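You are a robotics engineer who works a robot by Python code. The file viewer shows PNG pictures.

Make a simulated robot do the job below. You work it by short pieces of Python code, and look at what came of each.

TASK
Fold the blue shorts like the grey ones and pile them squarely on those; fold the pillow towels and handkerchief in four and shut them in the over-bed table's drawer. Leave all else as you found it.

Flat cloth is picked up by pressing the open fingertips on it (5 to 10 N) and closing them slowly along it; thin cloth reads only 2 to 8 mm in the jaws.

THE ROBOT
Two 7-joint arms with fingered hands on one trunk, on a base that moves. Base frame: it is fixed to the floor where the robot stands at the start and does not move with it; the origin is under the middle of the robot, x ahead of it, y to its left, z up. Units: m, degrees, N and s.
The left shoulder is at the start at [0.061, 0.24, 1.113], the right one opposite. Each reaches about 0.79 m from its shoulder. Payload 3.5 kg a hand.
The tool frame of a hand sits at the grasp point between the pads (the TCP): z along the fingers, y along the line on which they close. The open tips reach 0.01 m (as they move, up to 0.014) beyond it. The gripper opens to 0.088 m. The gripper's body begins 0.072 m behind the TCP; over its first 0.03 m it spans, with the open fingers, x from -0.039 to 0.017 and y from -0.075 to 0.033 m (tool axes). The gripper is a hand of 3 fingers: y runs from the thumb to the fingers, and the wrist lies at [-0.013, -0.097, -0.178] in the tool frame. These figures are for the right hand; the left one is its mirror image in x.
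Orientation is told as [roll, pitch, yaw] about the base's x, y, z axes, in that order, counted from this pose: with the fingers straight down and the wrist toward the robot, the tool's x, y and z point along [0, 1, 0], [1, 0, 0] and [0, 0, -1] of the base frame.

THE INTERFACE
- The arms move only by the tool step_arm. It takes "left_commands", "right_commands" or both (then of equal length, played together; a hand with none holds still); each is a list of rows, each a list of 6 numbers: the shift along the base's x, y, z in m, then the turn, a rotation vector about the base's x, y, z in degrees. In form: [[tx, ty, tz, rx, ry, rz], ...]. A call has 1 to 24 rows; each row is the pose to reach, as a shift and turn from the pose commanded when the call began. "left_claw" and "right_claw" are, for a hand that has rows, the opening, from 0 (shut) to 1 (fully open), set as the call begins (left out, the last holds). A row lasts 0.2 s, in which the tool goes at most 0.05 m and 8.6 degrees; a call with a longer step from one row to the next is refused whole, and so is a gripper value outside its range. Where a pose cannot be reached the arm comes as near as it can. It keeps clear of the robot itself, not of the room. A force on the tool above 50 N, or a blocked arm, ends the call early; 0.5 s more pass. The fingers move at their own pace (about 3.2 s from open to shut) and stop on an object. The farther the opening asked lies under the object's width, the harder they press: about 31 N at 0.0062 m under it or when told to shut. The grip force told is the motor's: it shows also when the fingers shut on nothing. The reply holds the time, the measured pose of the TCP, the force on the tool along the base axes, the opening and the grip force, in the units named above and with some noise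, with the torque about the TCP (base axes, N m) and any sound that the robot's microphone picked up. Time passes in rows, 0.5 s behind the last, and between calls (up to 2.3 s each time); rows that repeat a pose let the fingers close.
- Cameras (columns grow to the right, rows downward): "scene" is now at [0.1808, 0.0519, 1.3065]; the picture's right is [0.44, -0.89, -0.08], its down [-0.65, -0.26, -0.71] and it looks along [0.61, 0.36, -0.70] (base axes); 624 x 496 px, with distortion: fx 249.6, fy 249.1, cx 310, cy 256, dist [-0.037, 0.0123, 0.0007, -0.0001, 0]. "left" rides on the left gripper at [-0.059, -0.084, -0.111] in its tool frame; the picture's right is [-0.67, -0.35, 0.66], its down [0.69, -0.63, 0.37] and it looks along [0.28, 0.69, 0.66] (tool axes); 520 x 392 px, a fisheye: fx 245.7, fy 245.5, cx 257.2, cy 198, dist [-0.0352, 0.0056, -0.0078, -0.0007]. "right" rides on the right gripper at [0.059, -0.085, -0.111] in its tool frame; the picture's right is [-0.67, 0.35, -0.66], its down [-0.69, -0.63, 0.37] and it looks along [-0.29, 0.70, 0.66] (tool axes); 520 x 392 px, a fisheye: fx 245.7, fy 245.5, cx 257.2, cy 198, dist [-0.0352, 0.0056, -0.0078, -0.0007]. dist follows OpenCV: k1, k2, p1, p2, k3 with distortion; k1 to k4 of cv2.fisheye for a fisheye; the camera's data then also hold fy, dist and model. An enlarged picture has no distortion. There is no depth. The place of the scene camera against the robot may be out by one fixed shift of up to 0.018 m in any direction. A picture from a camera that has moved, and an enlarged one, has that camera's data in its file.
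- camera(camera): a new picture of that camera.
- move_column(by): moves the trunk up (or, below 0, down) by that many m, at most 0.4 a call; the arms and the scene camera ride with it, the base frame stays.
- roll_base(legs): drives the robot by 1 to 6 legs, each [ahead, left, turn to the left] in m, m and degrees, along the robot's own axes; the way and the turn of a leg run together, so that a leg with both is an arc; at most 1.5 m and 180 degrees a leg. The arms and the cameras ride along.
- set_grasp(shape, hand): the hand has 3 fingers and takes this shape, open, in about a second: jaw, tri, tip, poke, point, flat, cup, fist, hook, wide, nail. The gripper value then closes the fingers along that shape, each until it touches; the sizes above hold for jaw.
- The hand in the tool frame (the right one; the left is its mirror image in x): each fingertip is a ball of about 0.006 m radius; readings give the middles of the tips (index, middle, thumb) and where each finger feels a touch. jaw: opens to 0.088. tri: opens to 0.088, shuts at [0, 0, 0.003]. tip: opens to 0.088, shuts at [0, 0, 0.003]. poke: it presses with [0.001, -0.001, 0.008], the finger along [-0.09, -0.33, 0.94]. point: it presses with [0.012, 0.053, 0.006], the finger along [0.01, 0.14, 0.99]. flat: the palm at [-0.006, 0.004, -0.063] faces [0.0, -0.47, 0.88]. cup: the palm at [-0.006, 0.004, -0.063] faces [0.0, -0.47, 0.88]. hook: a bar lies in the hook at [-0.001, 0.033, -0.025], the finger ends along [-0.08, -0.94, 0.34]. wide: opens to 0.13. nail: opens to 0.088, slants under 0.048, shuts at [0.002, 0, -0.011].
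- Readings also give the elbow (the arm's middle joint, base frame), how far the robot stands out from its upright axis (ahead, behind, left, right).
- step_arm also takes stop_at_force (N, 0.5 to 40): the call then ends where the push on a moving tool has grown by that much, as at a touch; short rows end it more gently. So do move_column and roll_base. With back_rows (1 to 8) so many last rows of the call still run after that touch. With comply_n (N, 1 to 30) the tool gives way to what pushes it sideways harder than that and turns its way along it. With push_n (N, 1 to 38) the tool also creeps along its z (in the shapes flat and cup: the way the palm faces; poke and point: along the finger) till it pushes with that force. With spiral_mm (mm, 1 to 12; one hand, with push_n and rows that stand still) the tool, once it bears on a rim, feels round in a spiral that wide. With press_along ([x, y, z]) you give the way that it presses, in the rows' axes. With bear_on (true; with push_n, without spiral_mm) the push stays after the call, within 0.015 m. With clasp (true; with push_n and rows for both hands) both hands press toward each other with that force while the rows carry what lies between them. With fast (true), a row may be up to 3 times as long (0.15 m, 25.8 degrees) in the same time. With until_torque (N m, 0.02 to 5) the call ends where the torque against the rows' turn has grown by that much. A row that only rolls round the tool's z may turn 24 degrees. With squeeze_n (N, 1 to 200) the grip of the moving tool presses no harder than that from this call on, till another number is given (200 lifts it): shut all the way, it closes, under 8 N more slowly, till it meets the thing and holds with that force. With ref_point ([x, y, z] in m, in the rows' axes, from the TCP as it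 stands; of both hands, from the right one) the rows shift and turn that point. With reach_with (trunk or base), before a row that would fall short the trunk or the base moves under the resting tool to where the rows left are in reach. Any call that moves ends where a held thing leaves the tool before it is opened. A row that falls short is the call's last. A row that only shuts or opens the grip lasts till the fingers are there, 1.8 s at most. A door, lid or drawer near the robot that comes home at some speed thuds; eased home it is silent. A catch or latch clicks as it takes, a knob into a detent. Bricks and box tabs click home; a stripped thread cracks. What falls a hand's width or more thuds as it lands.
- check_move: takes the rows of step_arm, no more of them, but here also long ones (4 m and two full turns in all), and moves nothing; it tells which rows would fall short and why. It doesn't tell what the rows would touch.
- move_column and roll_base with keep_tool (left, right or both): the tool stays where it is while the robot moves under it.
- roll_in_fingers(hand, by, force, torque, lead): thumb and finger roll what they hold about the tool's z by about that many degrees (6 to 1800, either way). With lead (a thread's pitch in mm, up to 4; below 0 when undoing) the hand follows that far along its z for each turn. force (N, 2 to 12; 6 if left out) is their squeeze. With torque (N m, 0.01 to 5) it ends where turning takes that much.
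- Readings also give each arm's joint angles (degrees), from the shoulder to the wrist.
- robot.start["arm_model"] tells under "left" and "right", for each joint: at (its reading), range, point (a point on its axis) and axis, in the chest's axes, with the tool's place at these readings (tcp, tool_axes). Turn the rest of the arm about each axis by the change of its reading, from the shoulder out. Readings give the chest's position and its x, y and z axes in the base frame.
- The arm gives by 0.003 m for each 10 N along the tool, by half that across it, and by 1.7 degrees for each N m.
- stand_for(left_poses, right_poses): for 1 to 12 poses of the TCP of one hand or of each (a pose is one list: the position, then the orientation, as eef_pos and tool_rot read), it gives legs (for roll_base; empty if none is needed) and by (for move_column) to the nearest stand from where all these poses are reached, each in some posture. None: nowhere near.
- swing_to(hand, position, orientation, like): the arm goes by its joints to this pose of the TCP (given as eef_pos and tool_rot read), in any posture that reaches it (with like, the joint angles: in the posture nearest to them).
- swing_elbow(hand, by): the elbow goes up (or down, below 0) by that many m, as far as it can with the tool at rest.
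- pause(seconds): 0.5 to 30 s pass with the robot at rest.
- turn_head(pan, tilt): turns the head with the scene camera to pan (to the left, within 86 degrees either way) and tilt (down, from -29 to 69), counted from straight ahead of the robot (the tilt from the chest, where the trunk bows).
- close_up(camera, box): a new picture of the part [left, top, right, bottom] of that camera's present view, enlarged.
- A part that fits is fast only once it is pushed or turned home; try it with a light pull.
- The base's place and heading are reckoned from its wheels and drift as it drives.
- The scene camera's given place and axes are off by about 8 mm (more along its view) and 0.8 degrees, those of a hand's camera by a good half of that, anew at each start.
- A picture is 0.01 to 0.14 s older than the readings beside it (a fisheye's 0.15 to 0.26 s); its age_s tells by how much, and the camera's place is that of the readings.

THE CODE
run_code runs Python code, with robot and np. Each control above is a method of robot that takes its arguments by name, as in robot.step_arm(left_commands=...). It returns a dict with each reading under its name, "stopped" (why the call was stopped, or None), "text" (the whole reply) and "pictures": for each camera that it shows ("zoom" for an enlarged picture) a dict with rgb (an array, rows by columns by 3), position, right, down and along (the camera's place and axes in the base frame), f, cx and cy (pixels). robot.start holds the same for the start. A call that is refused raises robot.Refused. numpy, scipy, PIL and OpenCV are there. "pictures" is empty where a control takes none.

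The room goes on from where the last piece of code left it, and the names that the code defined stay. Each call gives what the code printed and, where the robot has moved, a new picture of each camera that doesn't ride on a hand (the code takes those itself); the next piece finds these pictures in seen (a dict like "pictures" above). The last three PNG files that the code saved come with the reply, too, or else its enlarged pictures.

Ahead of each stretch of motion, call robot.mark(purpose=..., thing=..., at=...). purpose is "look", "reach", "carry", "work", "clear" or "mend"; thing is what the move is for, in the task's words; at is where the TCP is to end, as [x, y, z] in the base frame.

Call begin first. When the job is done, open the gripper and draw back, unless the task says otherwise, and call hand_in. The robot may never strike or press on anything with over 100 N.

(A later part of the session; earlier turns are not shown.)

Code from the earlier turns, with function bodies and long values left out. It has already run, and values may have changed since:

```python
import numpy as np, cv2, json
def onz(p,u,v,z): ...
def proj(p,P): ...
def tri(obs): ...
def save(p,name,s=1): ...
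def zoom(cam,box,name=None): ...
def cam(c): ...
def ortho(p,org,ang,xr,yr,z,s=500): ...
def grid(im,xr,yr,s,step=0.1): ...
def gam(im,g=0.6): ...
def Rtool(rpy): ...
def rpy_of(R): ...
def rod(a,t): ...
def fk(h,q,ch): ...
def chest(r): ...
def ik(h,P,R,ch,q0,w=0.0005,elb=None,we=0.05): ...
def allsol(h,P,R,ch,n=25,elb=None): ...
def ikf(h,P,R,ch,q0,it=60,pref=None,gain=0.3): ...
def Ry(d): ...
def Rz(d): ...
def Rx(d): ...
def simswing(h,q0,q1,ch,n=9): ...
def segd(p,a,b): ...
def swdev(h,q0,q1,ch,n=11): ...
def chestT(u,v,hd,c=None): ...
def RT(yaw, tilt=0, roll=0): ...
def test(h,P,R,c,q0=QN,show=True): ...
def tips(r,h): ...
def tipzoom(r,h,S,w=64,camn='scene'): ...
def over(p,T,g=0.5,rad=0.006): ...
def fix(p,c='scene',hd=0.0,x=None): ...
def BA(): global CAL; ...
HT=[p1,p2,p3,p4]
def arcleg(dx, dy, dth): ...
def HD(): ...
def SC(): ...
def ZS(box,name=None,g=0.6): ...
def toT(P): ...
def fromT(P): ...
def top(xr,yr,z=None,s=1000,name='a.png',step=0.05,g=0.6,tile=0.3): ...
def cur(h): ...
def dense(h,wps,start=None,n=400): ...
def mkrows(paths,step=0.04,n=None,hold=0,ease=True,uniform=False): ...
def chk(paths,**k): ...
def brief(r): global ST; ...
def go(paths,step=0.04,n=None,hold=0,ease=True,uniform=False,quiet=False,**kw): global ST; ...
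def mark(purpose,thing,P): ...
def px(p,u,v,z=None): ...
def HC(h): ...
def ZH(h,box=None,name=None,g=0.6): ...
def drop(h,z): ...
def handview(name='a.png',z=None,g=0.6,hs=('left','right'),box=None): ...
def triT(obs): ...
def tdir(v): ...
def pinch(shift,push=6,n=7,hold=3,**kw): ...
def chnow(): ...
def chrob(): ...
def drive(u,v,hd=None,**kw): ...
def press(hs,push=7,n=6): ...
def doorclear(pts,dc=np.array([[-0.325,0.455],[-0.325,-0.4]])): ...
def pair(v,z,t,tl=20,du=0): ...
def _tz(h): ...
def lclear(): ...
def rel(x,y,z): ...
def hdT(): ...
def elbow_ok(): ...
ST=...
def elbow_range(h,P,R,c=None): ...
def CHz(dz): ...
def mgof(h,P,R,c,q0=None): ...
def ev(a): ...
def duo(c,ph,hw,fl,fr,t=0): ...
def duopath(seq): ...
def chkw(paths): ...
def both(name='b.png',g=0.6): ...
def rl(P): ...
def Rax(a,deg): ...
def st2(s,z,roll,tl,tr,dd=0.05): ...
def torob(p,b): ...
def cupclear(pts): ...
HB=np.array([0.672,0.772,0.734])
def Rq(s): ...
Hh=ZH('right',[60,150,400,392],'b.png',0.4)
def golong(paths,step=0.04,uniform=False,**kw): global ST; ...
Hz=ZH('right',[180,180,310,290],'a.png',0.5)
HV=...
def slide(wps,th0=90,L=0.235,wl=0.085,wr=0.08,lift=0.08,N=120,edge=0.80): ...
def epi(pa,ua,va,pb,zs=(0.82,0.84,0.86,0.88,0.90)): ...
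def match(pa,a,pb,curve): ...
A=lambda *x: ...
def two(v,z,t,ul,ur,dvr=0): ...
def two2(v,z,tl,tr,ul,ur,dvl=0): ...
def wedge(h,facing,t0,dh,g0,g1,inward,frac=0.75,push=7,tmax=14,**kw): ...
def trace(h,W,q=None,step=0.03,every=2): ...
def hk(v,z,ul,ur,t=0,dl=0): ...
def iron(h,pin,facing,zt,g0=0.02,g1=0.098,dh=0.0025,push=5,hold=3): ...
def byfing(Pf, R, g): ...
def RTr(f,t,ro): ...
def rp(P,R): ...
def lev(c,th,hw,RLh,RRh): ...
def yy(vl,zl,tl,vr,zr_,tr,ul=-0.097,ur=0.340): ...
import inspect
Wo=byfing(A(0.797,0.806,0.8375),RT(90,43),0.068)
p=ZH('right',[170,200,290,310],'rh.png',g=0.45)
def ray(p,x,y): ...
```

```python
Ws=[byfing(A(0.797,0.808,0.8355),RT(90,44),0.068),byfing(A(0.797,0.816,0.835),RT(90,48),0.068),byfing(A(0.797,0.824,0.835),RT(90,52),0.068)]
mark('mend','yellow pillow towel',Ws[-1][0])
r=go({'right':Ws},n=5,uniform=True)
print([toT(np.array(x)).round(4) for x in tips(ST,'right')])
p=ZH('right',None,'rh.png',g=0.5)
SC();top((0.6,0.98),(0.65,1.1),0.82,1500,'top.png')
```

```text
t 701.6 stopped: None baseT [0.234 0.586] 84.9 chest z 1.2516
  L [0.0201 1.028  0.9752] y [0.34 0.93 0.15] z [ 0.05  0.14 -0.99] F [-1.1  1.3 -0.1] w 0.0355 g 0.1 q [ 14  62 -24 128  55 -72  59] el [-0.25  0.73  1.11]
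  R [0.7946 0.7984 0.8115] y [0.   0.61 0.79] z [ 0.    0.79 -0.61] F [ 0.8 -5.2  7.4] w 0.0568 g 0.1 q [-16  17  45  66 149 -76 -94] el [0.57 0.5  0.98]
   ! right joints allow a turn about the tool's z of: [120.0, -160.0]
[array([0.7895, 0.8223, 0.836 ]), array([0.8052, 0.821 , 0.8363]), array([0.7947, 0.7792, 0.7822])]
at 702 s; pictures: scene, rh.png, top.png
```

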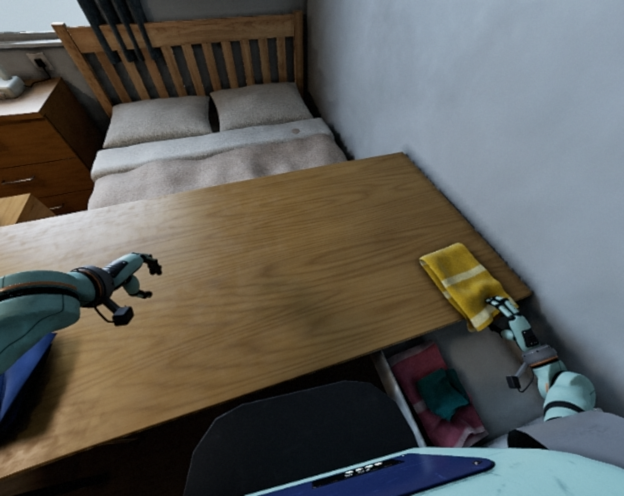

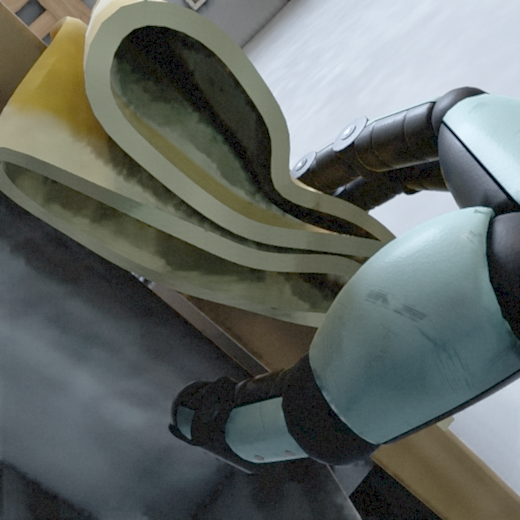

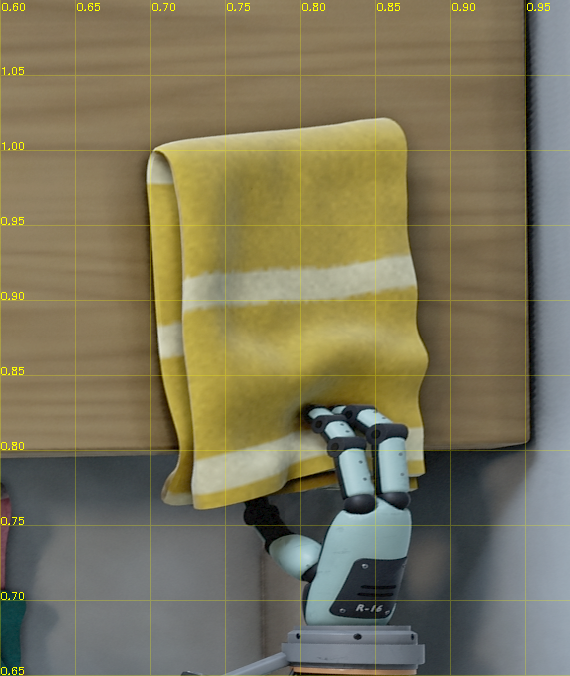

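```python
for nm,(x,y) in {'ply4 a':(100,255),'ply4 b':(170,290),'ply4 c':(240,315),'ply4 d':(310,328),'ply3':(250,260),'ply3b':(320,268),'ply2':(260,235),'ply1':(290,195),'thumb':(195,410),'tab':(230,350)}.items():
    o,d=ray(p,x,y)
    print(nm,[ (o+d*(v-o[1])/d[1]).round(3).tolist() for v in (0.765,0.775,0.785,0.802)])
print(o)
p2=ZH('right',[190,190,300,300],'rh.png',g=0.4)
```

```text
ply4 a [[0.75, 0.765, 0.797], [0.752, 0.775, 0.795], [0.753, 0.785, 0.793], [0.756, 0.802, 0.79]]
ply4 b [[0.765, 0.765, 0.801], [0.768, 0.775, 0.799], [0.771, 0.785, 0.797], [0.776, 0.802, 0.794]]
ply4 c [[0.779, 0.765, 0.806], [0.784, 0.775, 0.805], [0.788, 0.785, 0.803], [0.796, 0.802, 0.801]]
ply4 d [[0.793, 0.765, 0.813], [0.799, 0.775, 0.813], [0.805, 0.785, 0.813], [0.815, 0.802, 0.812]]
ply3 [[0.773, 0.765, 0.815], [0.777, 0.775, 0.815], [0.781, 0.785, 0.815], [0.787, 0.802, 0.814]]
ply3b [[0.786, 0.765, 0.824], [0.791, 0.775, 0.825], [0.796, 0.785, 0.825], [0.805, 0.802, 0.826]]
ply2 [[0.771, 0.765, 0.82], [0.774, 0.775, 0.821], [0.778, 0.785, 0.821], [0.784, 0.802, 0.821]]
ply1 [[0.77, 0.765, 0.831], [0.773, 0.775, 0.832], [0.777, 0.785, 0.833], [0.783, 0.802, 0.835]]
thumb [[0.786, 0.765, 0.786], [0.791, 0.775, 0.783], [0.796, 0.785, 0.78], [0.805, 0.802, 0.774]]
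tab [[0.783, 0.765, 0.799], [0.788, 0.775, 0.797], [0.793, 0.785, 0.796], [0.801, 0.802, 0.793]]
[0.7333 0.6637 0.8178]
at 702 s; pictures: rh.png
```

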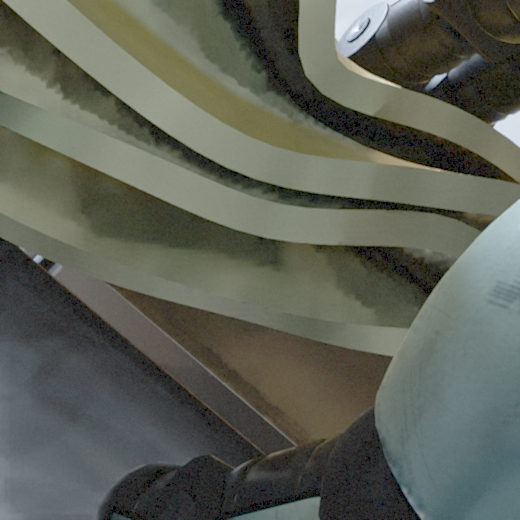

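```python
def bythumb(Pt,R,g): return (np.array(Pt)+R[:,1]*g/2-R[:,2]*0.002,R)
R_=RT(90,52)
Wu=[bythumb(A(0.796,0.783,0.788),R_,0.068),bythumb(A(0.798,0.790,0.797),R_,0.068),bythumb(A(0.798,0.790,0.808),R_,0.068),bythumb(A(0.798,0.790,0.819),R_,0.068)]
print([w[0].round(4) for w in Wu])
mark('mend','yellow pillow towel',Wu[-1][0])
r=go({'right':Wu},n=6,uniform=True)
print([toT(np.array(x)).round(4) for x in tips(ST,'right')])
p=ZH('right',None,'rh.png',g=0.5)
```

```text
[array([0.796 , 0.8024, 0.816 ]), array([0.798 , 0.8094, 0.825 ]), array([0.798 , 0.8094, 0.836 ]), array([0.798 , 0.8094, 0.847 ])]
t 703.8 stopped: None baseT [0.234 0.586] 84.9 chest z 1.2516
  L [0.0208 1.0287 0.9751] y [0.34 0.93 0.15] z [ 0.05  0.14 -0.99] F [-1.4  2.2 -1. ] w 0.0355 g 0.0 q [ 14  62 -24 128  55 -72  59] el [-0.25  0.73  1.11]
  R [0.7977 0.8118 0.8436] y [0.   0.62 0.78] z [-0.    0.78 -0.62] F [-0.  -1.9  1.3] w 0.057 g 0.1 q [-18  17  44  75 145 -70 -88] el [0.57 0.48 0.98]
   ! right joints allow a turn about the tool's z of: [110.0, -170.0]
[array([0.7926, 0.836 , 0.8678]), array([0.8063, 0.8362, 0.8677]), array([0.7979, 0.7923, 0.8145])]
at 704 s; pictures: scene, rh.png
```

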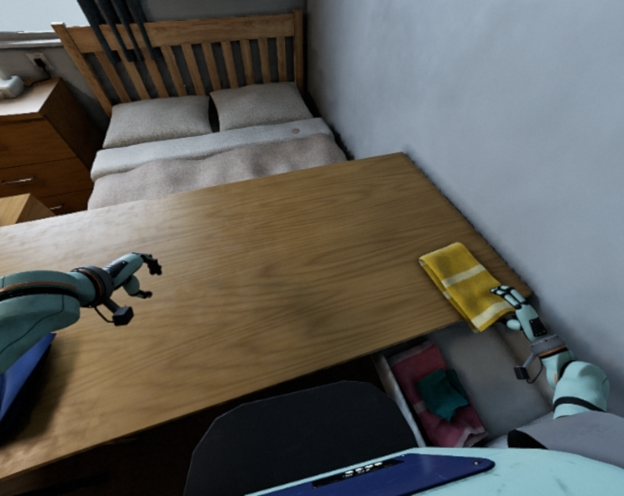

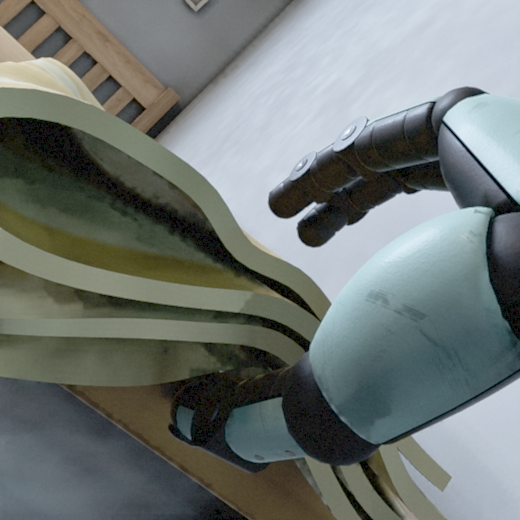

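```python
Wc=[bythumb(A(0.798,0.790,0.823),RT(90,52),0.056),bythumb(A(0.798,0.792,0.827),RT(90,50),0.022)]
print([w[0].round(4) for w in Wc])
mark('mend','yellow pillow towel',Wc[-1][0])
r=go({'right':Wc},n=9,uniform=True,hold=2,right_claw=0,squeeze_n=20)
print([toT(np.array(x)).round(4) for x in tips(ST,'right')])
p=ZH('right',None,'rh.png',g=0.5)
p2=ZH('right',[215,205,305,295],'rh2.png',g=0.45)
```

```text
[array([0.798 , 0.8057, 0.8463]), array([0.798 , 0.7975, 0.8367])]
t 706.5 stopped: None baseT [0.234 0.586] 84.9 chest z 1.2517
  L [0.0203 1.0287 0.9749] y [0.34 0.93 0.15] z [ 0.05  0.14 -0.99] F [-1.3  2.3 -1. ] w 0.0355 g 0.0 q [ 14  62 -24 128  55 -72  59] el [-0.25  0.73  1.11]
  R [0.7981 0.7983 0.8383] y [0.   0.64 0.77] z [-0.    0.77 -0.64] F [-0.2 -0.7  4.4] w 0.0 g 19.8 q [-20  17  44  74 146 -71 -88] el [0.57 0.48 0.98]
   ! left_mean force: [0.05, 2.65, -0.97]
   ! right_mean force: [-0.04, -0.69, 3.56]
   ! right joints allow a turn about the tool's z of: [110.0, -170.0]
[array([0.7923, 0.804 , 0.8397]), array([0.8076, 0.8045, 0.8401]), array([0.7987, 0.7918, 0.8246])]
at 707 s; pictures: scene, rh.png, rh2.png
```

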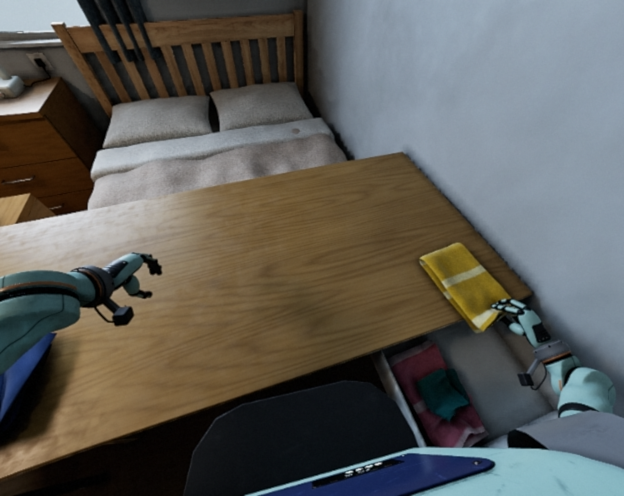

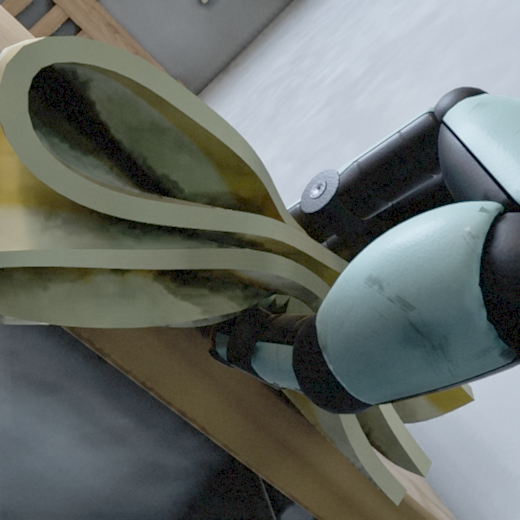

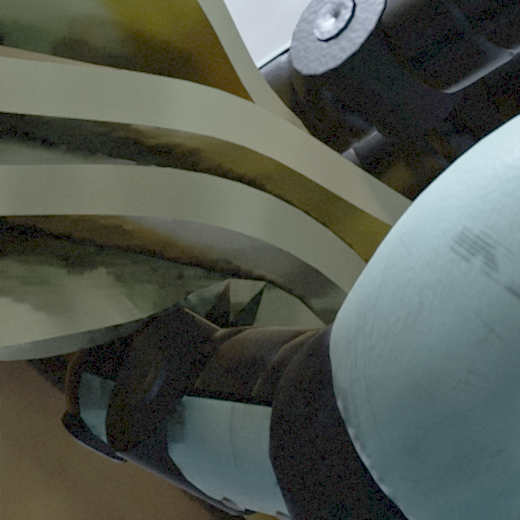

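```python
mark('carry','yellow pillow towel',A(0.795,0.604,0.74))
r=go({'right':[(A(0.797,0.775,0.841),RT(90,42)),(A(0.796,0.74,0.836),RT(90,28))]},n=7)
p=ZH('right',None,'rh.png',g=0.5)
SC();top((0.45,0.98),(0.5,1.05),0.82,1300,'top.png')
```

```text
t 708.3 stopped: None baseT [0.234 0.586] 84.9 chest z 1.2516
  L [0.0209 1.0284 0.9752] y [0.34 0.93 0.15] z [ 0.05  0.14 -0.99] F [-1.4  1.8  0.1] w 0.0355 g 0.0 q [ 14  62 -24 128  55 -72  59] el [-0.25  0.73  1.11]
  R [0.7965 0.7396 0.8349] y [-0.    0.88  0.47] z [ 0.01  0.47 -0.88] F [ 0.6 -0.2  1. ] w 0.0 g 20.4 q [-35  24  37  91 124 -55 -70] el [0.59 0.41 1.03]
   ! right joints allow a turn about the tool's z of: [30.0, -360.0]
at 708 s; pictures: scene, rh.png, top.png
```

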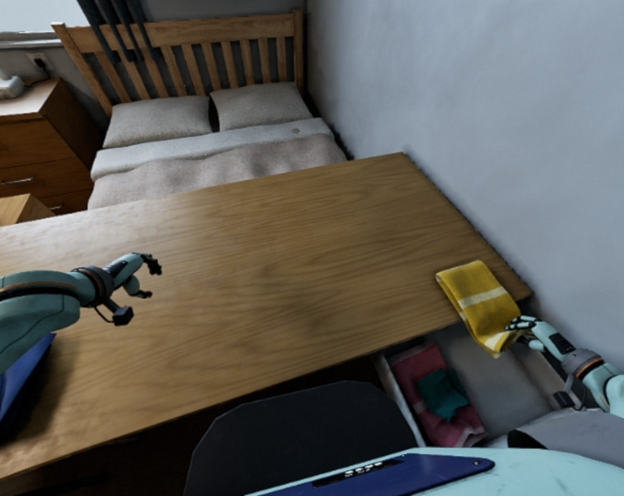

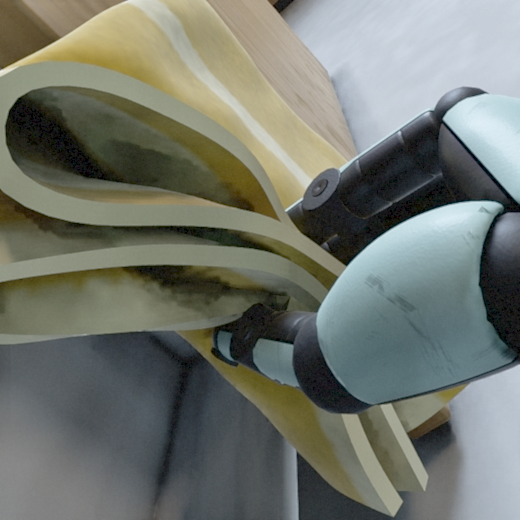

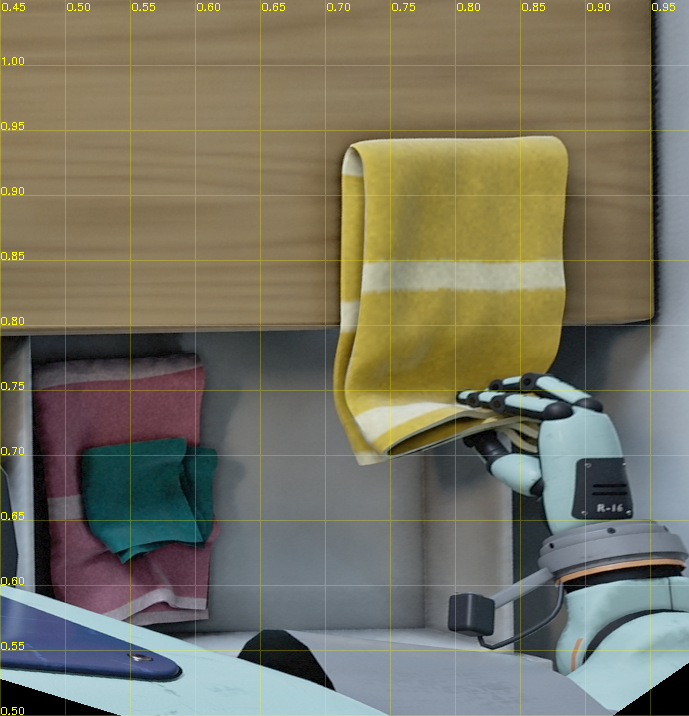

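```python
W3=[(A(0.778,0.705,0.824),RT(90,20)),(A(0.768,0.665,0.792),RT(90,12)),(A(0.770,0.628,0.766),RT(90,6)),(A(0.774,0.605,0.755),RT(90,2))]
ok=chkw({'right':W3})
mark('carry','yellow pillow towel',W3[-1][0])
if ok:
    r=go({'right':W3},n=12,hold=2)
p=ZH('right',[60,60,400,392],'rh.png',g=0.5)
SC();top((0.45,0.98),(0.48,0.95),0.73,1300,'top.png')
```

```text
every row is in reach
t 711.2 stopped: None baseT [0.234 0.586] 84.9 chest z 1.2516
  L [0.0209 1.0282 0.9753] y [0.34 0.93 0.15] z [ 0.05  0.14 -0.99] F [-1.5  1.9  0.1] w 0.0355 g 0.1 q [ 14  62 -24 128  55 -72  59] el [-0.25  0.73  1.11]
  R [0.7739 0.6052 0.7551] y [0.01 1.   0.03] z [ 0.    0.03 -1.  ] F [-0.6  0.2 -0.2] w 0.0 g 20.0 q [-46  27  29  90 107 -52 -62] el [0.58 0.36 1.07]
   ! left_mean force: [-0.25, 2.34, 0.15]
   ! right_mean force: [-0.51, 0.48, -0.18]
   ! right joints allow a turn about the tool's z of: [70.0, -360.0]
at 712 s; pictures: scene, rh.png, top.png
```

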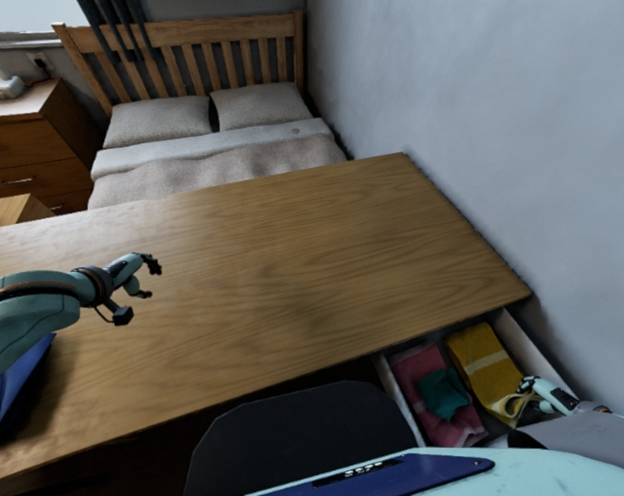

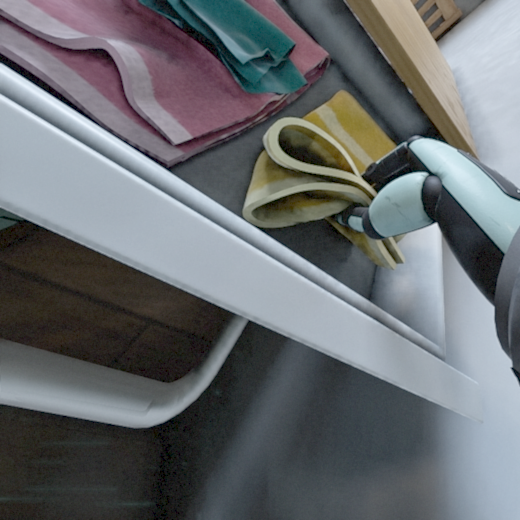

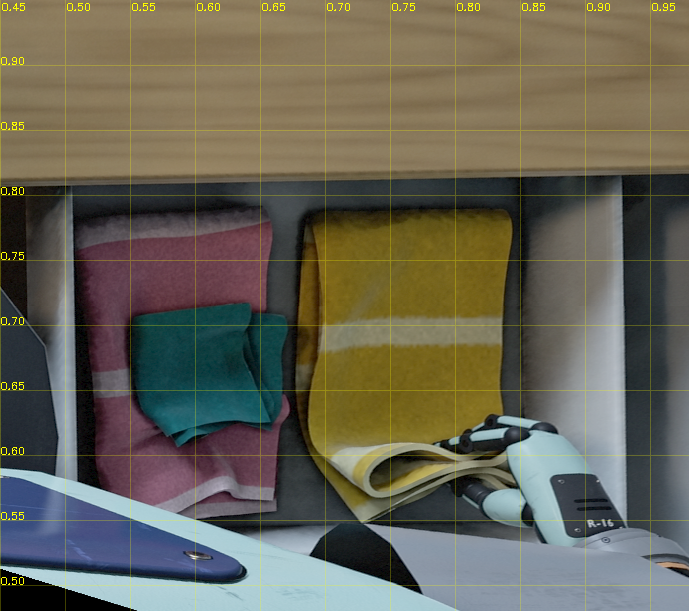

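```python
W4=[(A(0.777,0.603,0.738),RT(90,1)),(A(0.778,0.612,0.728),RT(90,1)),(A(0.778,0.630,0.726),RT(90,5))]
ok=chkw({'right':W4})
mark('carry','yellow pillow towel',W4[-1][0])
if ok:
    r=go({'right':W4},n=7)
p=ZH('right',[60,60,400,392],'rh.png',g=0.5)
SC();top((0.45,0.98),(0.48,0.95),0.72,1300,'top.png')
```

```text
every row is in reach
t 713.4 stopped: None baseT [0.234 0.586] 84.9 chest z 1.2517
  L [0.02   1.0281 0.975 ] y [0.34 0.93 0.15] z [ 0.05  0.14 -0.99] F [-1.5  1.9  0.2] w 0.0355 g 0.0 q [ 14  62 -24 128  55 -72  59] el [-0.25  0.73  1.11]
  R [0.7776 0.6289 0.7283] y [-0.    1.    0.08] z [-0.    0.08 -1.  ] F [ 0.1 -3.   7.5] w 0.0 g 20.4 q [-40  25  29  82 109 -53 -68] el [0.59 0.39 1.05]
   ! right joints allow a turn about the tool's z of: [70.0, -360.0]
at 713 s; pictures: scene, rh.png, top.png
```

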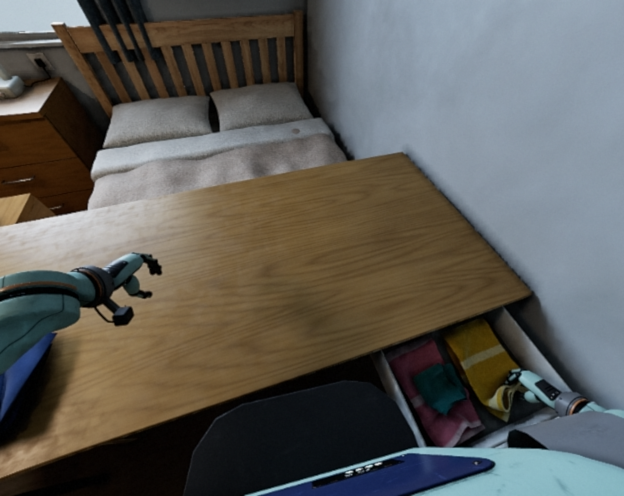

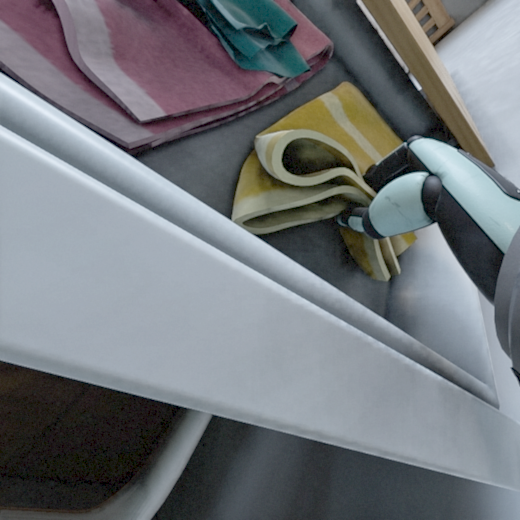

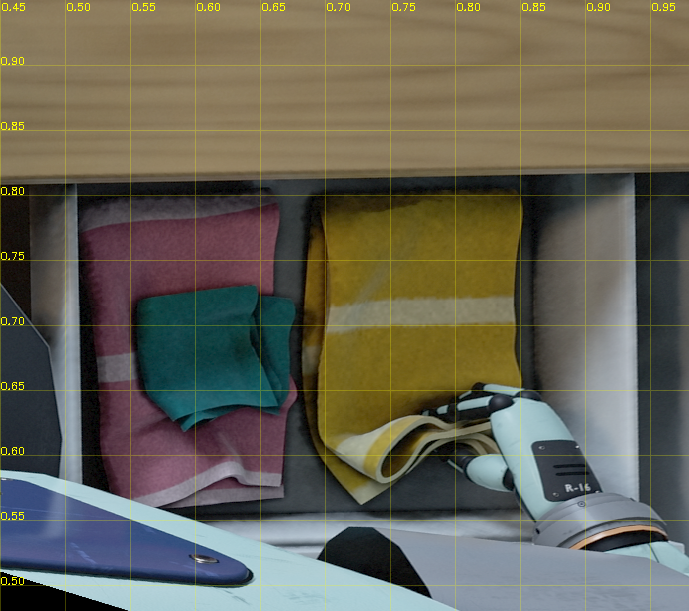

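```python
W5=[(A(0.778,0.626,0.733),RT(90,3)),(A(0.778,0.616,0.735),RT(90,0))]
W6=[(A(0.778,0.610,0.755),RT(90,-4)),(A(0.776,0.610,0.785),RT(90,-6)),(A(0.768,0.612,0.82),RT(90,-4))]
ok=chkw({'right':W5+W6})
mark('clear','yellow pillow towel',W6[-1][0])
if ok:
    r=go({'right':W5},n=6,uniform=True,right_claw=0.45,quiet=True)
    r=go({'right':W6},n=7)
p=ZH('right',[40,40,400,392],'rh.png',g=0.5)
SC();top((0.45,0.98),(0.48,0.95),0.72,1300,'top.png')
```

```text
every row is in reach
t 717.1 stopped: None baseT [0.234 0.586] 84.9 chest z 1.2516
  L [0.0207 1.0281 0.9753] y [0.34 0.93 0.15] z [ 0.05  0.14 -0.99] F [-2.2  1.2  0. ] w 0.0355 g 0.0 q [ 14  62 -24 128  55 -72  59] el [-0.25  0.73  1.11]
  R [0.768  0.6121 0.8201] y [-0.    1.   -0.07] z [-0.01 -0.07 -1.  ] F [-0.1 -0.6 -0.1] w 0.0372 g 0.0 q [-56  35  29 105  98 -51 -40] el [0.61 0.33 1.13]
   ! right joints allow a turn about the tool's z of: [100.0, -360.0]
at 717 s; pictures: scene, rh.png, top.png
```

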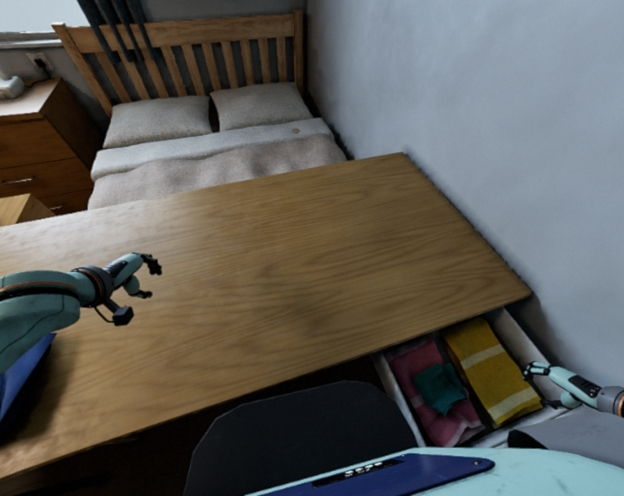

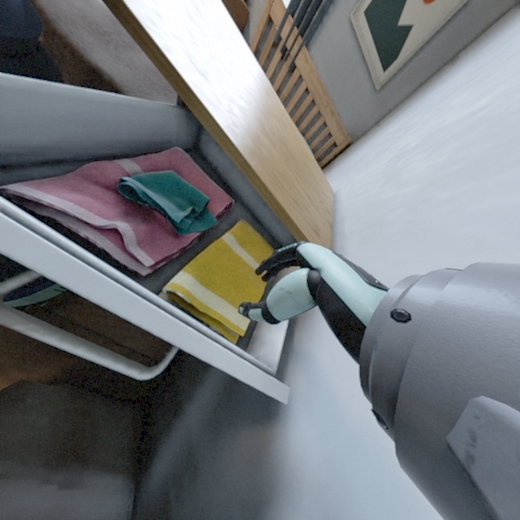

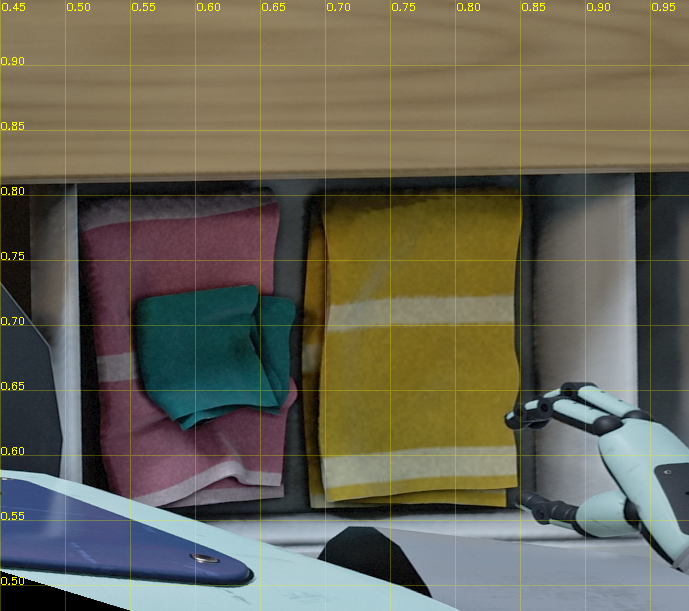

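```python
p=ZH('right',[130,150,225,235],'rh.png',g=0.45)
p2=ZH('right',[60,130,240,280],'rh2.png',g=0.5)
ZS([385,335,495,450],'zs.png',g=0.45)
```

```text
at 717 s; pictures: rh.png, rh2.png, zs.png
```

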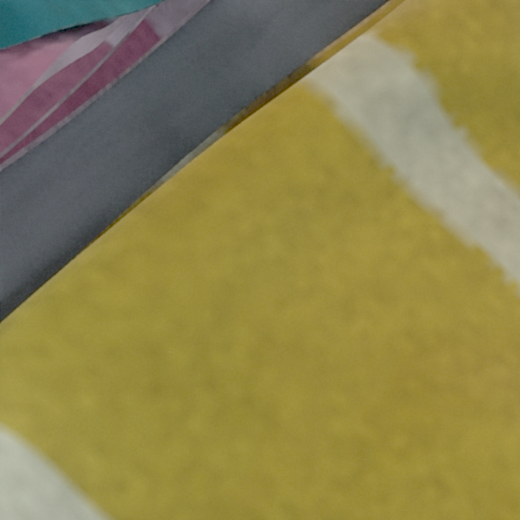

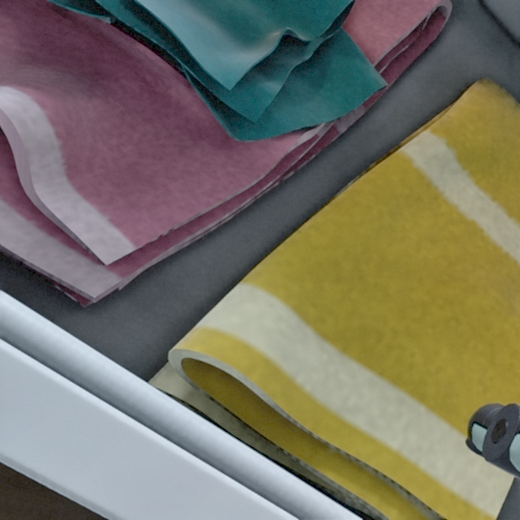

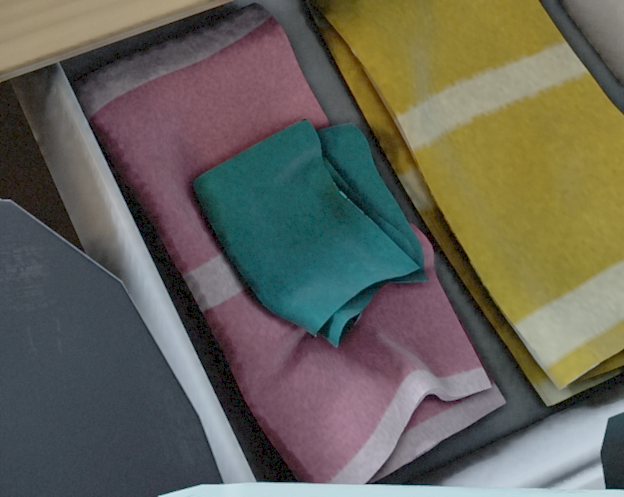

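```python
p=ZH('right',[55,105,165,195],'rh.png',g=0.45)
ZS([408,358,468,420],'zs.png',g=0.45)
top((0.5,0.72),(0.55,0.8),0.735,3000,'top.png',g=0.45,step=0.02)
```

```text
at 717 s; pictures: rh.png, zs.png, top.png
```

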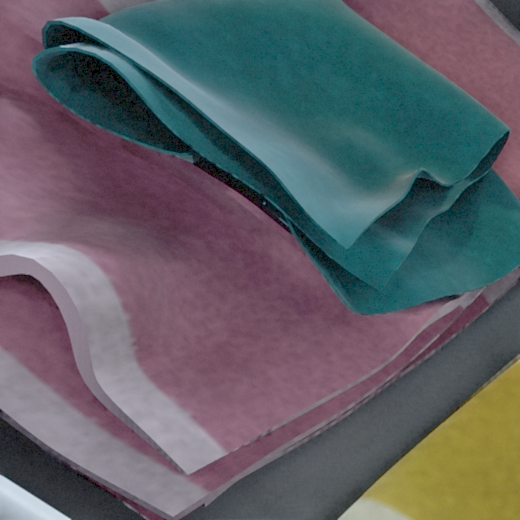

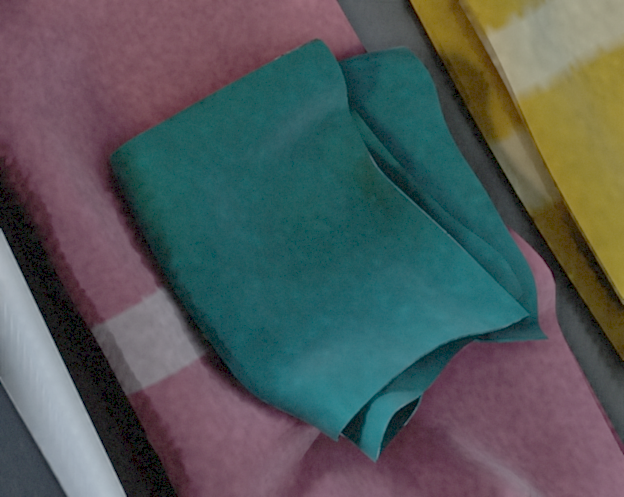

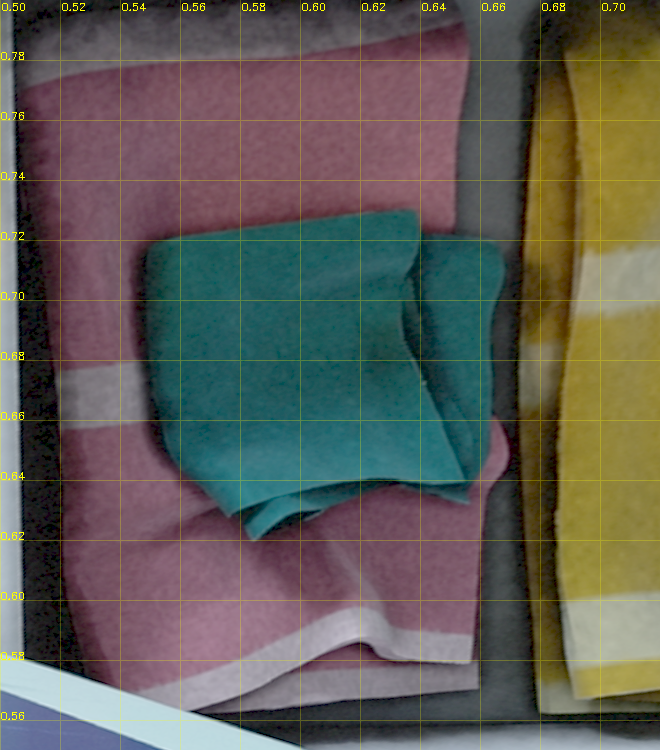

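```python
p=ZH('right',[85,125,145,175],'rh.png',g=0.33)
p3=ZH('right',[120,110,180,170],'rh2.png',g=0.4)
print(toT(np.array(p['position'])))
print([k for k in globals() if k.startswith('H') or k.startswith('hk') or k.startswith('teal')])
import os; print(sorted(os.listdir('.'))[:60])
```

```text
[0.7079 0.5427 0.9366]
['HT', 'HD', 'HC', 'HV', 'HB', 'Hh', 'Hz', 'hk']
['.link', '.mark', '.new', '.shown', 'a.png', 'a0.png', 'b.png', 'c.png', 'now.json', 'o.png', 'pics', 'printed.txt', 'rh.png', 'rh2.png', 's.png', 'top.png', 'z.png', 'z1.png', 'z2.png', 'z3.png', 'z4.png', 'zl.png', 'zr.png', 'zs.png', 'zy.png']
at 717 s; pictures: rh.png, rh2.png
```

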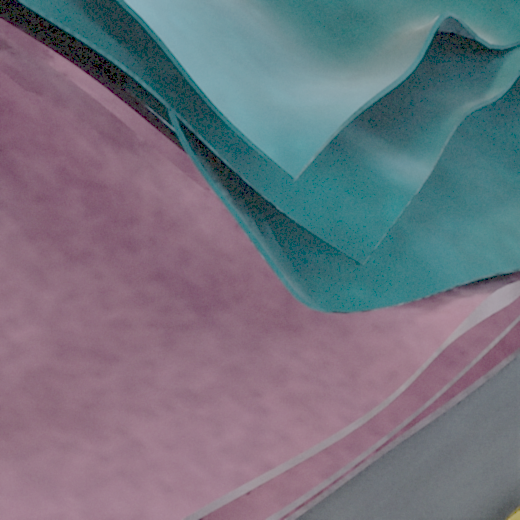

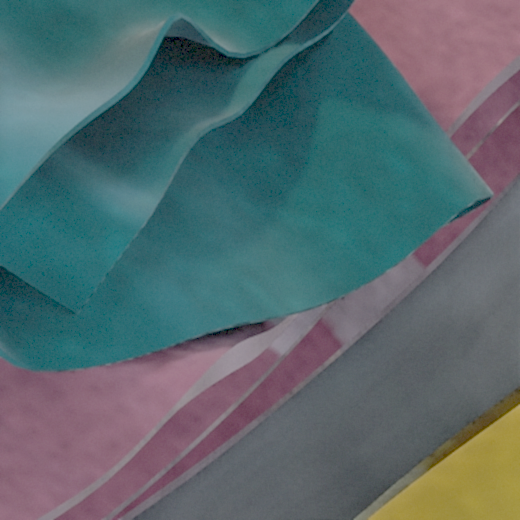

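```python
ph=ZH('right',[55,105,165,195],'rh.png',g=0.45)
ps=ZS([408,358,468,420],'zs.png',g=0.45)
def tri2(a,b):
    (o1,d1),(o2,d2)=a,b
    M=np.array([d1,-d2]).T; s=np.linalg.lstsq(M,o2-o1,rcond=None)[0]
    p1,p2=o1+d1*s[0],o2+d2*s[1]
    return ((p1+p2)/2).round(4),np.linalg.norm(p1-p2).round(4)
for nm,s_,h_ in [('c1',(528,317),(348,247)),('c2',(547,339),(388,290)),('farR top',(320,40),(507,132)),('outer near',(338,441),(45,25)),('inner near',(378,460),(35,62)),('lower loop',(420,425),(100,130)),('wave',(372,160),(420,172))]:
    print(nm,tri2(ray(ps,*s_),ray(ph,*h_)))
def atz(r,z): o,d=r; return (o+d*(z-o[2])/d[2]).round(4)
for nm,h_ in [('round',(360,313)),('fold start',(288,226)),('ply4 edge',(195,160)),('mid',(450,298))]:
    print(nm,[atz(ray(ph,*h_),z) for z in (0.72,0.725,0.73,0.735)])
print('farR bottom',tri2(ray(ps,410,48),ray(p3,493,197)))
print(HT,HD,HC,HV,HB,Hh,Hz,hk if not isinstance(hk,np.ndarray) or hk.size<30 else hk.shape)
```

```text
[ 13,  22,  19],
        ...,
        [ 12,  14,  16],
        [ 11,  14,  15],
        [ 10,  13,  15]],

       [[ 16,  24,  21],
        [ 16,  24,  21],
        [ 14,  22,  19],
        ...,
        [ 11,  13,  15],
        [ 12,  14,  16],
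        [ 12,  13,  16]]], shape=(520, 520, 3), dtype=uint8)}, {'position': array([0.3803, 0.2417, 1.0512]), 'right': array([ 0.1809, -0.9283, -0.3248]), 'down': array([ 0.0273,  0.3349, -0.9419]), 'along': array([0.9832, 0.1617, 0.0859]), 'f': 824.0, 'cx': 67.3, 'cy': -250.0, 'age_s': 0.187, 'rgb': array([[[ 23,  30,  31],
        [  3,   7,   8],
        [  0,   1,   2],
        ...,
        [107, 119, 132],
        [107, 119, 132],
        [107, 118, 133]],

       [[  2,   6,   8],
        [  0,   3,   4],
        [  1,   2,   3],
        ...,
        [105, 117, 130],
        [105, 117, 131],
        [105, 117, 132]],

       [[  0,   1,   2],
        [  1,   2,   3],
        [  2,   2,   3],
        ...,
        [105, 117, 130],
        [104, 117, 130],
        [104, 117, 130]],

       ...,

       [[ 38,  37,  38],
        [ 32,  32,  31],
        [ 26,  26,  24],
        ...,
        [ 10,  11,   9],
        [  9,   9,   8],
        [  9,  10,   9]],

       [[ 34,  34,  35],
        [ 31,  31,  32],
        [ 31,  32,  32],
        ...,
        [  9,   9,   9],
        [  9,   9,   8],
        [ 10,  10,   9]],

       [[ 32,  33,  33],
        [ 28,  30,  30],
        [ 28,  30,  30],
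        ...,
        [  9,   9,   9],
        [ 10,  10,  10],
        [ 10,  10,   9]]], shape=(520, 520, 3), dtype=uint8)}, {'position': array([ 0.2992, -0.0238,  1.0188]), 'right': array([ 0.493 , -0.6193,  0.6111]), 'down': array([ 0.2951, -0.5417, -0.7871]), 'along': array([ 0.8185,  0.5684, -0.0843]), 'f': 785.8, 'cx': 268.0, 'cy': 233.7, 'age_s': 0.188, 'rgb': array([[[ 79,  59,  39],
        [ 84,  62,  41],
        [ 84,  60,  40],
        ...,
        [152, 169, 187],
        [153, 169, 188],
        [151, 167, 185]],

       [[ 80,  58,  39],
        [ 80,  58,  38],
        [ 82,  60,  40],
        ...,
        [152, 168, 187],
        [151, 167, 186],
        [150, 166, 184]],

       [[ 82,  58,  39],
        [ 79,  56,  37],
        [ 80,  58,  38],
        ...,
        [152, 167, 187],
        [150, 166, 185],
        [149, 165, 184]],

       ...,

       [[ 35,  34,  33],
        [ 35,  34,  33],
        [ 37,  35,  34],
        ...,
        [ 12,  21,  19],
        [ 11,  20,  19],
        [ 12,  21,  21]],

       [[ 30,  28,  28],
        [ 32,  30,  30],
        [ 35,  34,  33],
        ...,
        [ 12,  20,  20],
        [ 12,  20,  20],
        [ 13,  21,  22]],

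       [[ 27,  24,  24],
        [ 31,  28,  28],
        [ 36,  34,  33],
        ...,
        [ 11,  19,  18],
        [ 13,  21,  21],
        [ 13,  22,  21]]], shape=(520, 520, 3), dtype=uint8)}, {'position': array([ 0.2992, -0.0238,  1.0188]), 'right': array([ 0.493 , -0.6193,  0.6111]), 'down': array([ 0.2951, -0.5417, -0.7871]), 'along': array([ 0.8185,  0.5684, -0.0843]), 'f': 835.9, 'cx': 428.8, 'cy': -253.6, 'age_s': 0.188, 'rgb': array([[[32, 28, 26],
        [30, 27, 26],
        [29, 27, 26],
        ...,
        [47, 64, 64],
        [43, 59, 60],
        [41, 55, 56]],

       [[31, 28, 27],
        [30, 27, 26],
        [31, 28, 27],
        ...,
        [44, 61, 61],
        [43, 59, 59],
        [42, 58, 58]],

       [[33, 30, 29],
        [32, 29, 28],
        [30, 28, 27],
        ...,
        [43, 60, 59],
        [43, 59, 58],
        [41, 57, 57]],

       ...,

       [[ 8,  5,  4],
        [ 7,  3,  1],
        [ 7,  4,  2],
        ...,
        [63, 64, 65],
        [64, 66, 67],
        [64, 65, 66]],

       [[ 9,  6,  4],
        [ 8,  4,  2],
        [ 8,  5,  3],
        ...,
        [64, 65, 65],
        [64, 66, 67],
        [63, 65, 66]],

       [[ 8,  5,  3],
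        [ 9,  6,  4],
        [ 8,  6,  3],
        ...,
        [64, 64, 66],
        [64, 65, 67],
        [64, 65, 66]]], shape=(520, 520, 3), dtype=uint8)}] <function HD at 0x7fccc6b99da0> <function HC at 0x7fccc6802480> [{'position': array([0.8355, 0.3648, 0.8158]), 'right': array([-0.0649, -0.6755,  0.7346]), 'down': array([-0.6301, -0.5431, -0.555 ]), 'along': array([ 0.7739, -0.4989, -0.3902]), 'f': 306.6, 'cx': 293.5, 'cy': 145.9, 'age_s': 0.216, 'rgb': array([[[ 24,  29,  34],
        [ 18,  23,  28],
        [ 18,  23,  26],
        ...,
        [143, 159, 176],
        [143, 159, 177],
        [143, 159, 178]],

       [[ 18,  22,  27],
        [ 16,  22,  26],
        [ 17,  22,  25],
        ...,
        [142, 159, 177],
        [142, 158, 177],
        [144, 159, 177]],

       [[ 15,  20,  24],
        [ 15,  20,  25],
        [ 16,  20,  24],
        ...,
        [141, 158, 177],
        [142, 158, 177],
        [142, 158, 175]],

       ...,

       [[ 42,  49,  56],
        [ 43,  50,  57],
        [ 44,  51,  58],
        ...,
        [ 92, 107, 125],
        [ 93, 108, 125],
        [ 94, 110, 127]],

       [[ 43,  50,  57],
        [ 45,  53,  59],
        [ 44,  53,  59],
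        ...,
        [ 91, 106, 124],
        [ 94, 108, 126],
        [ 94, 109, 127]],

       [[ 40,  47,  53],
        [ 44,  52,  57],
        [ 44,  52,  57],
        ...,
        [ 91, 106, 124],
        [ 94, 110, 127],
        [ 95, 110, 126]]], shape=(520, 520, 3), dtype=uint8)}] [0.672 0.772 0.734] {'position': array([ 0.7755, -0.026 ,  0.8333]), 'right': array([-0.8764,  0.4257, -0.225 ]), 'down': array([0.2378, 0.789 , 0.5665]), 'along': array([ 0.4185,  0.4429, -0.7928]), 'f': 167.0, 'cx': 357.9, 'cy': 161.7, 'age_s': 0.211, 'rgb': array([[[ 52,  62,  75],
        [ 48,  59,  71],
        [ 47,  58,  70],
        ...,
        [ 40,  27,  14],
        [ 39,  27,  13],
        [ 39,  27,  14]],

       [[ 47,  58,  69],
        [ 48,  58,  70],
        [ 49,  60,  72],
        ...,
        [ 39,  26,  14],
        [ 38,  24,  12],
        [ 37,  24,  11]],

       [[ 48,  58,  69],
        [ 49,  59,  71],
        [ 51,  61,  72],
        ...,
        [ 38,  26,  13],
        [ 37,  24,  12],
        [ 37,  23,  10]],

       ...,

       [[153, 169, 189],
        [154, 169, 189],
        [151, 167, 188],
        ...,
        [213, 230, 241],
        [214, 230, 242],
        [215, 232, 244]],

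       [[153, 169, 189],
        [151, 167, 186],
        [150, 166, 185],
        ...,
        [213, 229, 242],
        [213, 230, 242],
        [214, 231, 243]],

       [[153, 170, 188],
        [150, 167, 186],
        [150, 167, 185],
        ...,
        [214, 230, 243],
        [213, 229, 242],
        [212, 228, 240]]], shape=(520, 520, 3), dtype=uint8)} {'position': array([0.9843, 0.269 , 1.0446]), 'right': array([-0.1334, -0.6878,  0.7136]), 'down': array([-0.7991, -0.3511, -0.4879]), 'along': array([ 0.5861, -0.6353, -0.5028]), 'f': 902.3, 'cx': 311.2, 'cy': 108.4, 'age_s': 0.189, 'rgb': array([[[132, 144, 165],
        [131, 147, 166],
        [135, 151, 171],
        ...,
        [158, 177, 200],
        [158, 177, 200],
        [157, 177, 200]],

       [[129, 142, 162],
        [131, 146, 166],
        [135, 151, 171],
        ...,
        [158, 177, 200],
        [157, 177, 200],
        [157, 178, 201]],

       [[130, 143, 164],
        [132, 145, 166],
        [135, 150, 170],
        ...,
        [160, 179, 202],
        [159, 179, 202],
        [158, 178, 202]],

       ...,

       [[162, 110, 139],
        [164, 112, 140],
        [165, 112, 140],
        ...,
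        [ 77,  90, 105],
        [ 76,  90, 106],
        [ 78,  92, 108]],

       [[165, 112, 141],
        [166, 113, 142],
        [168, 115, 143],
        ...,
        [ 77,  91, 106],
        [ 78,  92, 108],
        [ 78,  92, 108]],

       [[169, 117, 145],
        [169, 116, 145],
        [170, 117, 146],
        ...,
        [ 76,  89, 105],
        [ 80,  93, 109],
        [ 79,  92, 109]]], shape=(520, 520, 3), dtype=uint8)} <function hk at 0x7fccc681cd60>
at 717 s; pictures: rh.png, zs.png
```

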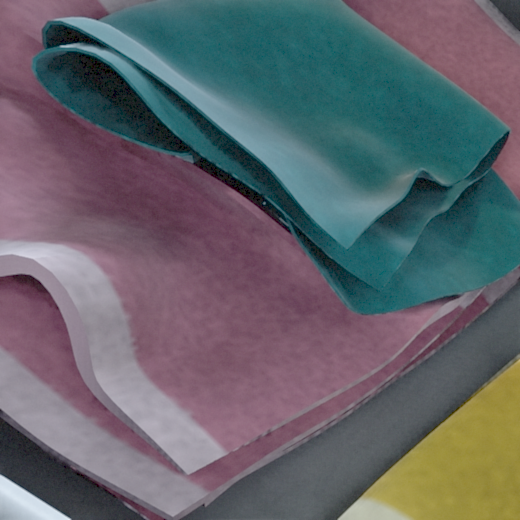

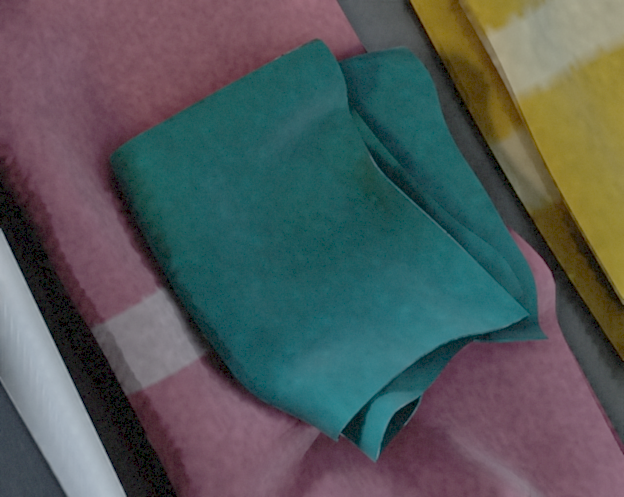

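```python
for nm,s_,h_ in [('c1',(528,317),(348,247)),('c2',(547,339),(388,290)),('farR top',(320,40),(507,132)),('outer near',(338,441),(45,25)),('inner near',(378,460),(35,62)),('lower loop',(420,425),(100,130)),('wave',(372,160),(420,172)),('round',(537,280),(360,313))]:
    print(nm,tri2(ray(ps,*s_),ray(ph,*h_)))
for nm,h_ in [('round',(360,313)),('fold start',(288,226)),('ply4 edge',(195,160)),('mid',(450,298))]:
    print(nm,[atz(ray(ph,*h_),z).tolist() for z in (0.72,0.73)])
print('farR bottom',tri2(ray(ps,410,48),ray(p3,493,197)))
print('farL',[atz(ray(ps,110,157),z).tolist() for z in (0.725,0.735,0.745)])
print('scene cam',ray(ps,0,0)[0])
```

```text
c1 (array([0.641 , 0.6419, 0.7595]), np.float64(0.0032))
c2 (array([0.6509, 0.6389, 0.7526]), np.float64(0.0144))
farR top (array([0.6299, 0.7287, 0.7503]), np.float64(0.0001))
outer near (array([0.5668, 0.632 , 0.7583]), np.float64(0.0052))
inner near (array([0.5748, 0.6239, 0.7586]), np.float64(0.0037))
lower loop (array([0.5921, 0.6252, 0.7561]), np.float64(0.0016))
wave (array([0.6271, 0.6916, 0.7452]), np.float64(0.0016))
round (array([0.6551, 0.6434, 0.7434]), np.float64(0.0098))
round [[0.6463, 0.6504, 0.72], [0.6491, 0.6455, 0.73]]
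fold start [[0.6129, 0.657, 0.72], [0.6173, 0.6517, 0.73]]
ply4 edge [[0.5848, 0.6531, 0.72], [0.5905, 0.648, 0.73]]
mid [[0.6584, 0.6782, 0.72], [0.6607, 0.6719, 0.73]]
farR bottom (array([0.6666, 0.7186, 0.7349]), np.float64(0.0002))
farL [[0.5544, 0.7185, 0.725], [0.5502, 0.718, 0.735], [0.546, 0.7176, 0.745]]
scene cam [0.2559 0.6888 1.4294]
at 717 s; pictures: none, as the robot has not moved
```

```python
pw=ZH('right',[0,100,330,392],'rh.png',g=0.5)
print({k:(np.round(v,3).tolist() if k!='rgb' else v.shape) for k,v in pw.items()})
r=robot.camera(camera='right'); 
from PIL import Image
Image.fromarray((255*(r['pictures']['right']['rgb']/255.)**0.6).astype(np.uint8)).save('rh2.png')
```

```text
{'position': [0.888, 0.085, 0.937], 'right': [0.78, -0.024, 0.626], 'down': [0.233, -0.917, -0.325], 'along': [0.581, 0.399, -0.709], 'f': 121.3, 'cx': 259.8, 'cy': 259.8, 'age_s': 0.205, 'rgb': (520, 520, 3)}
at 717 s; pictures: rh.png, rh2.png
```

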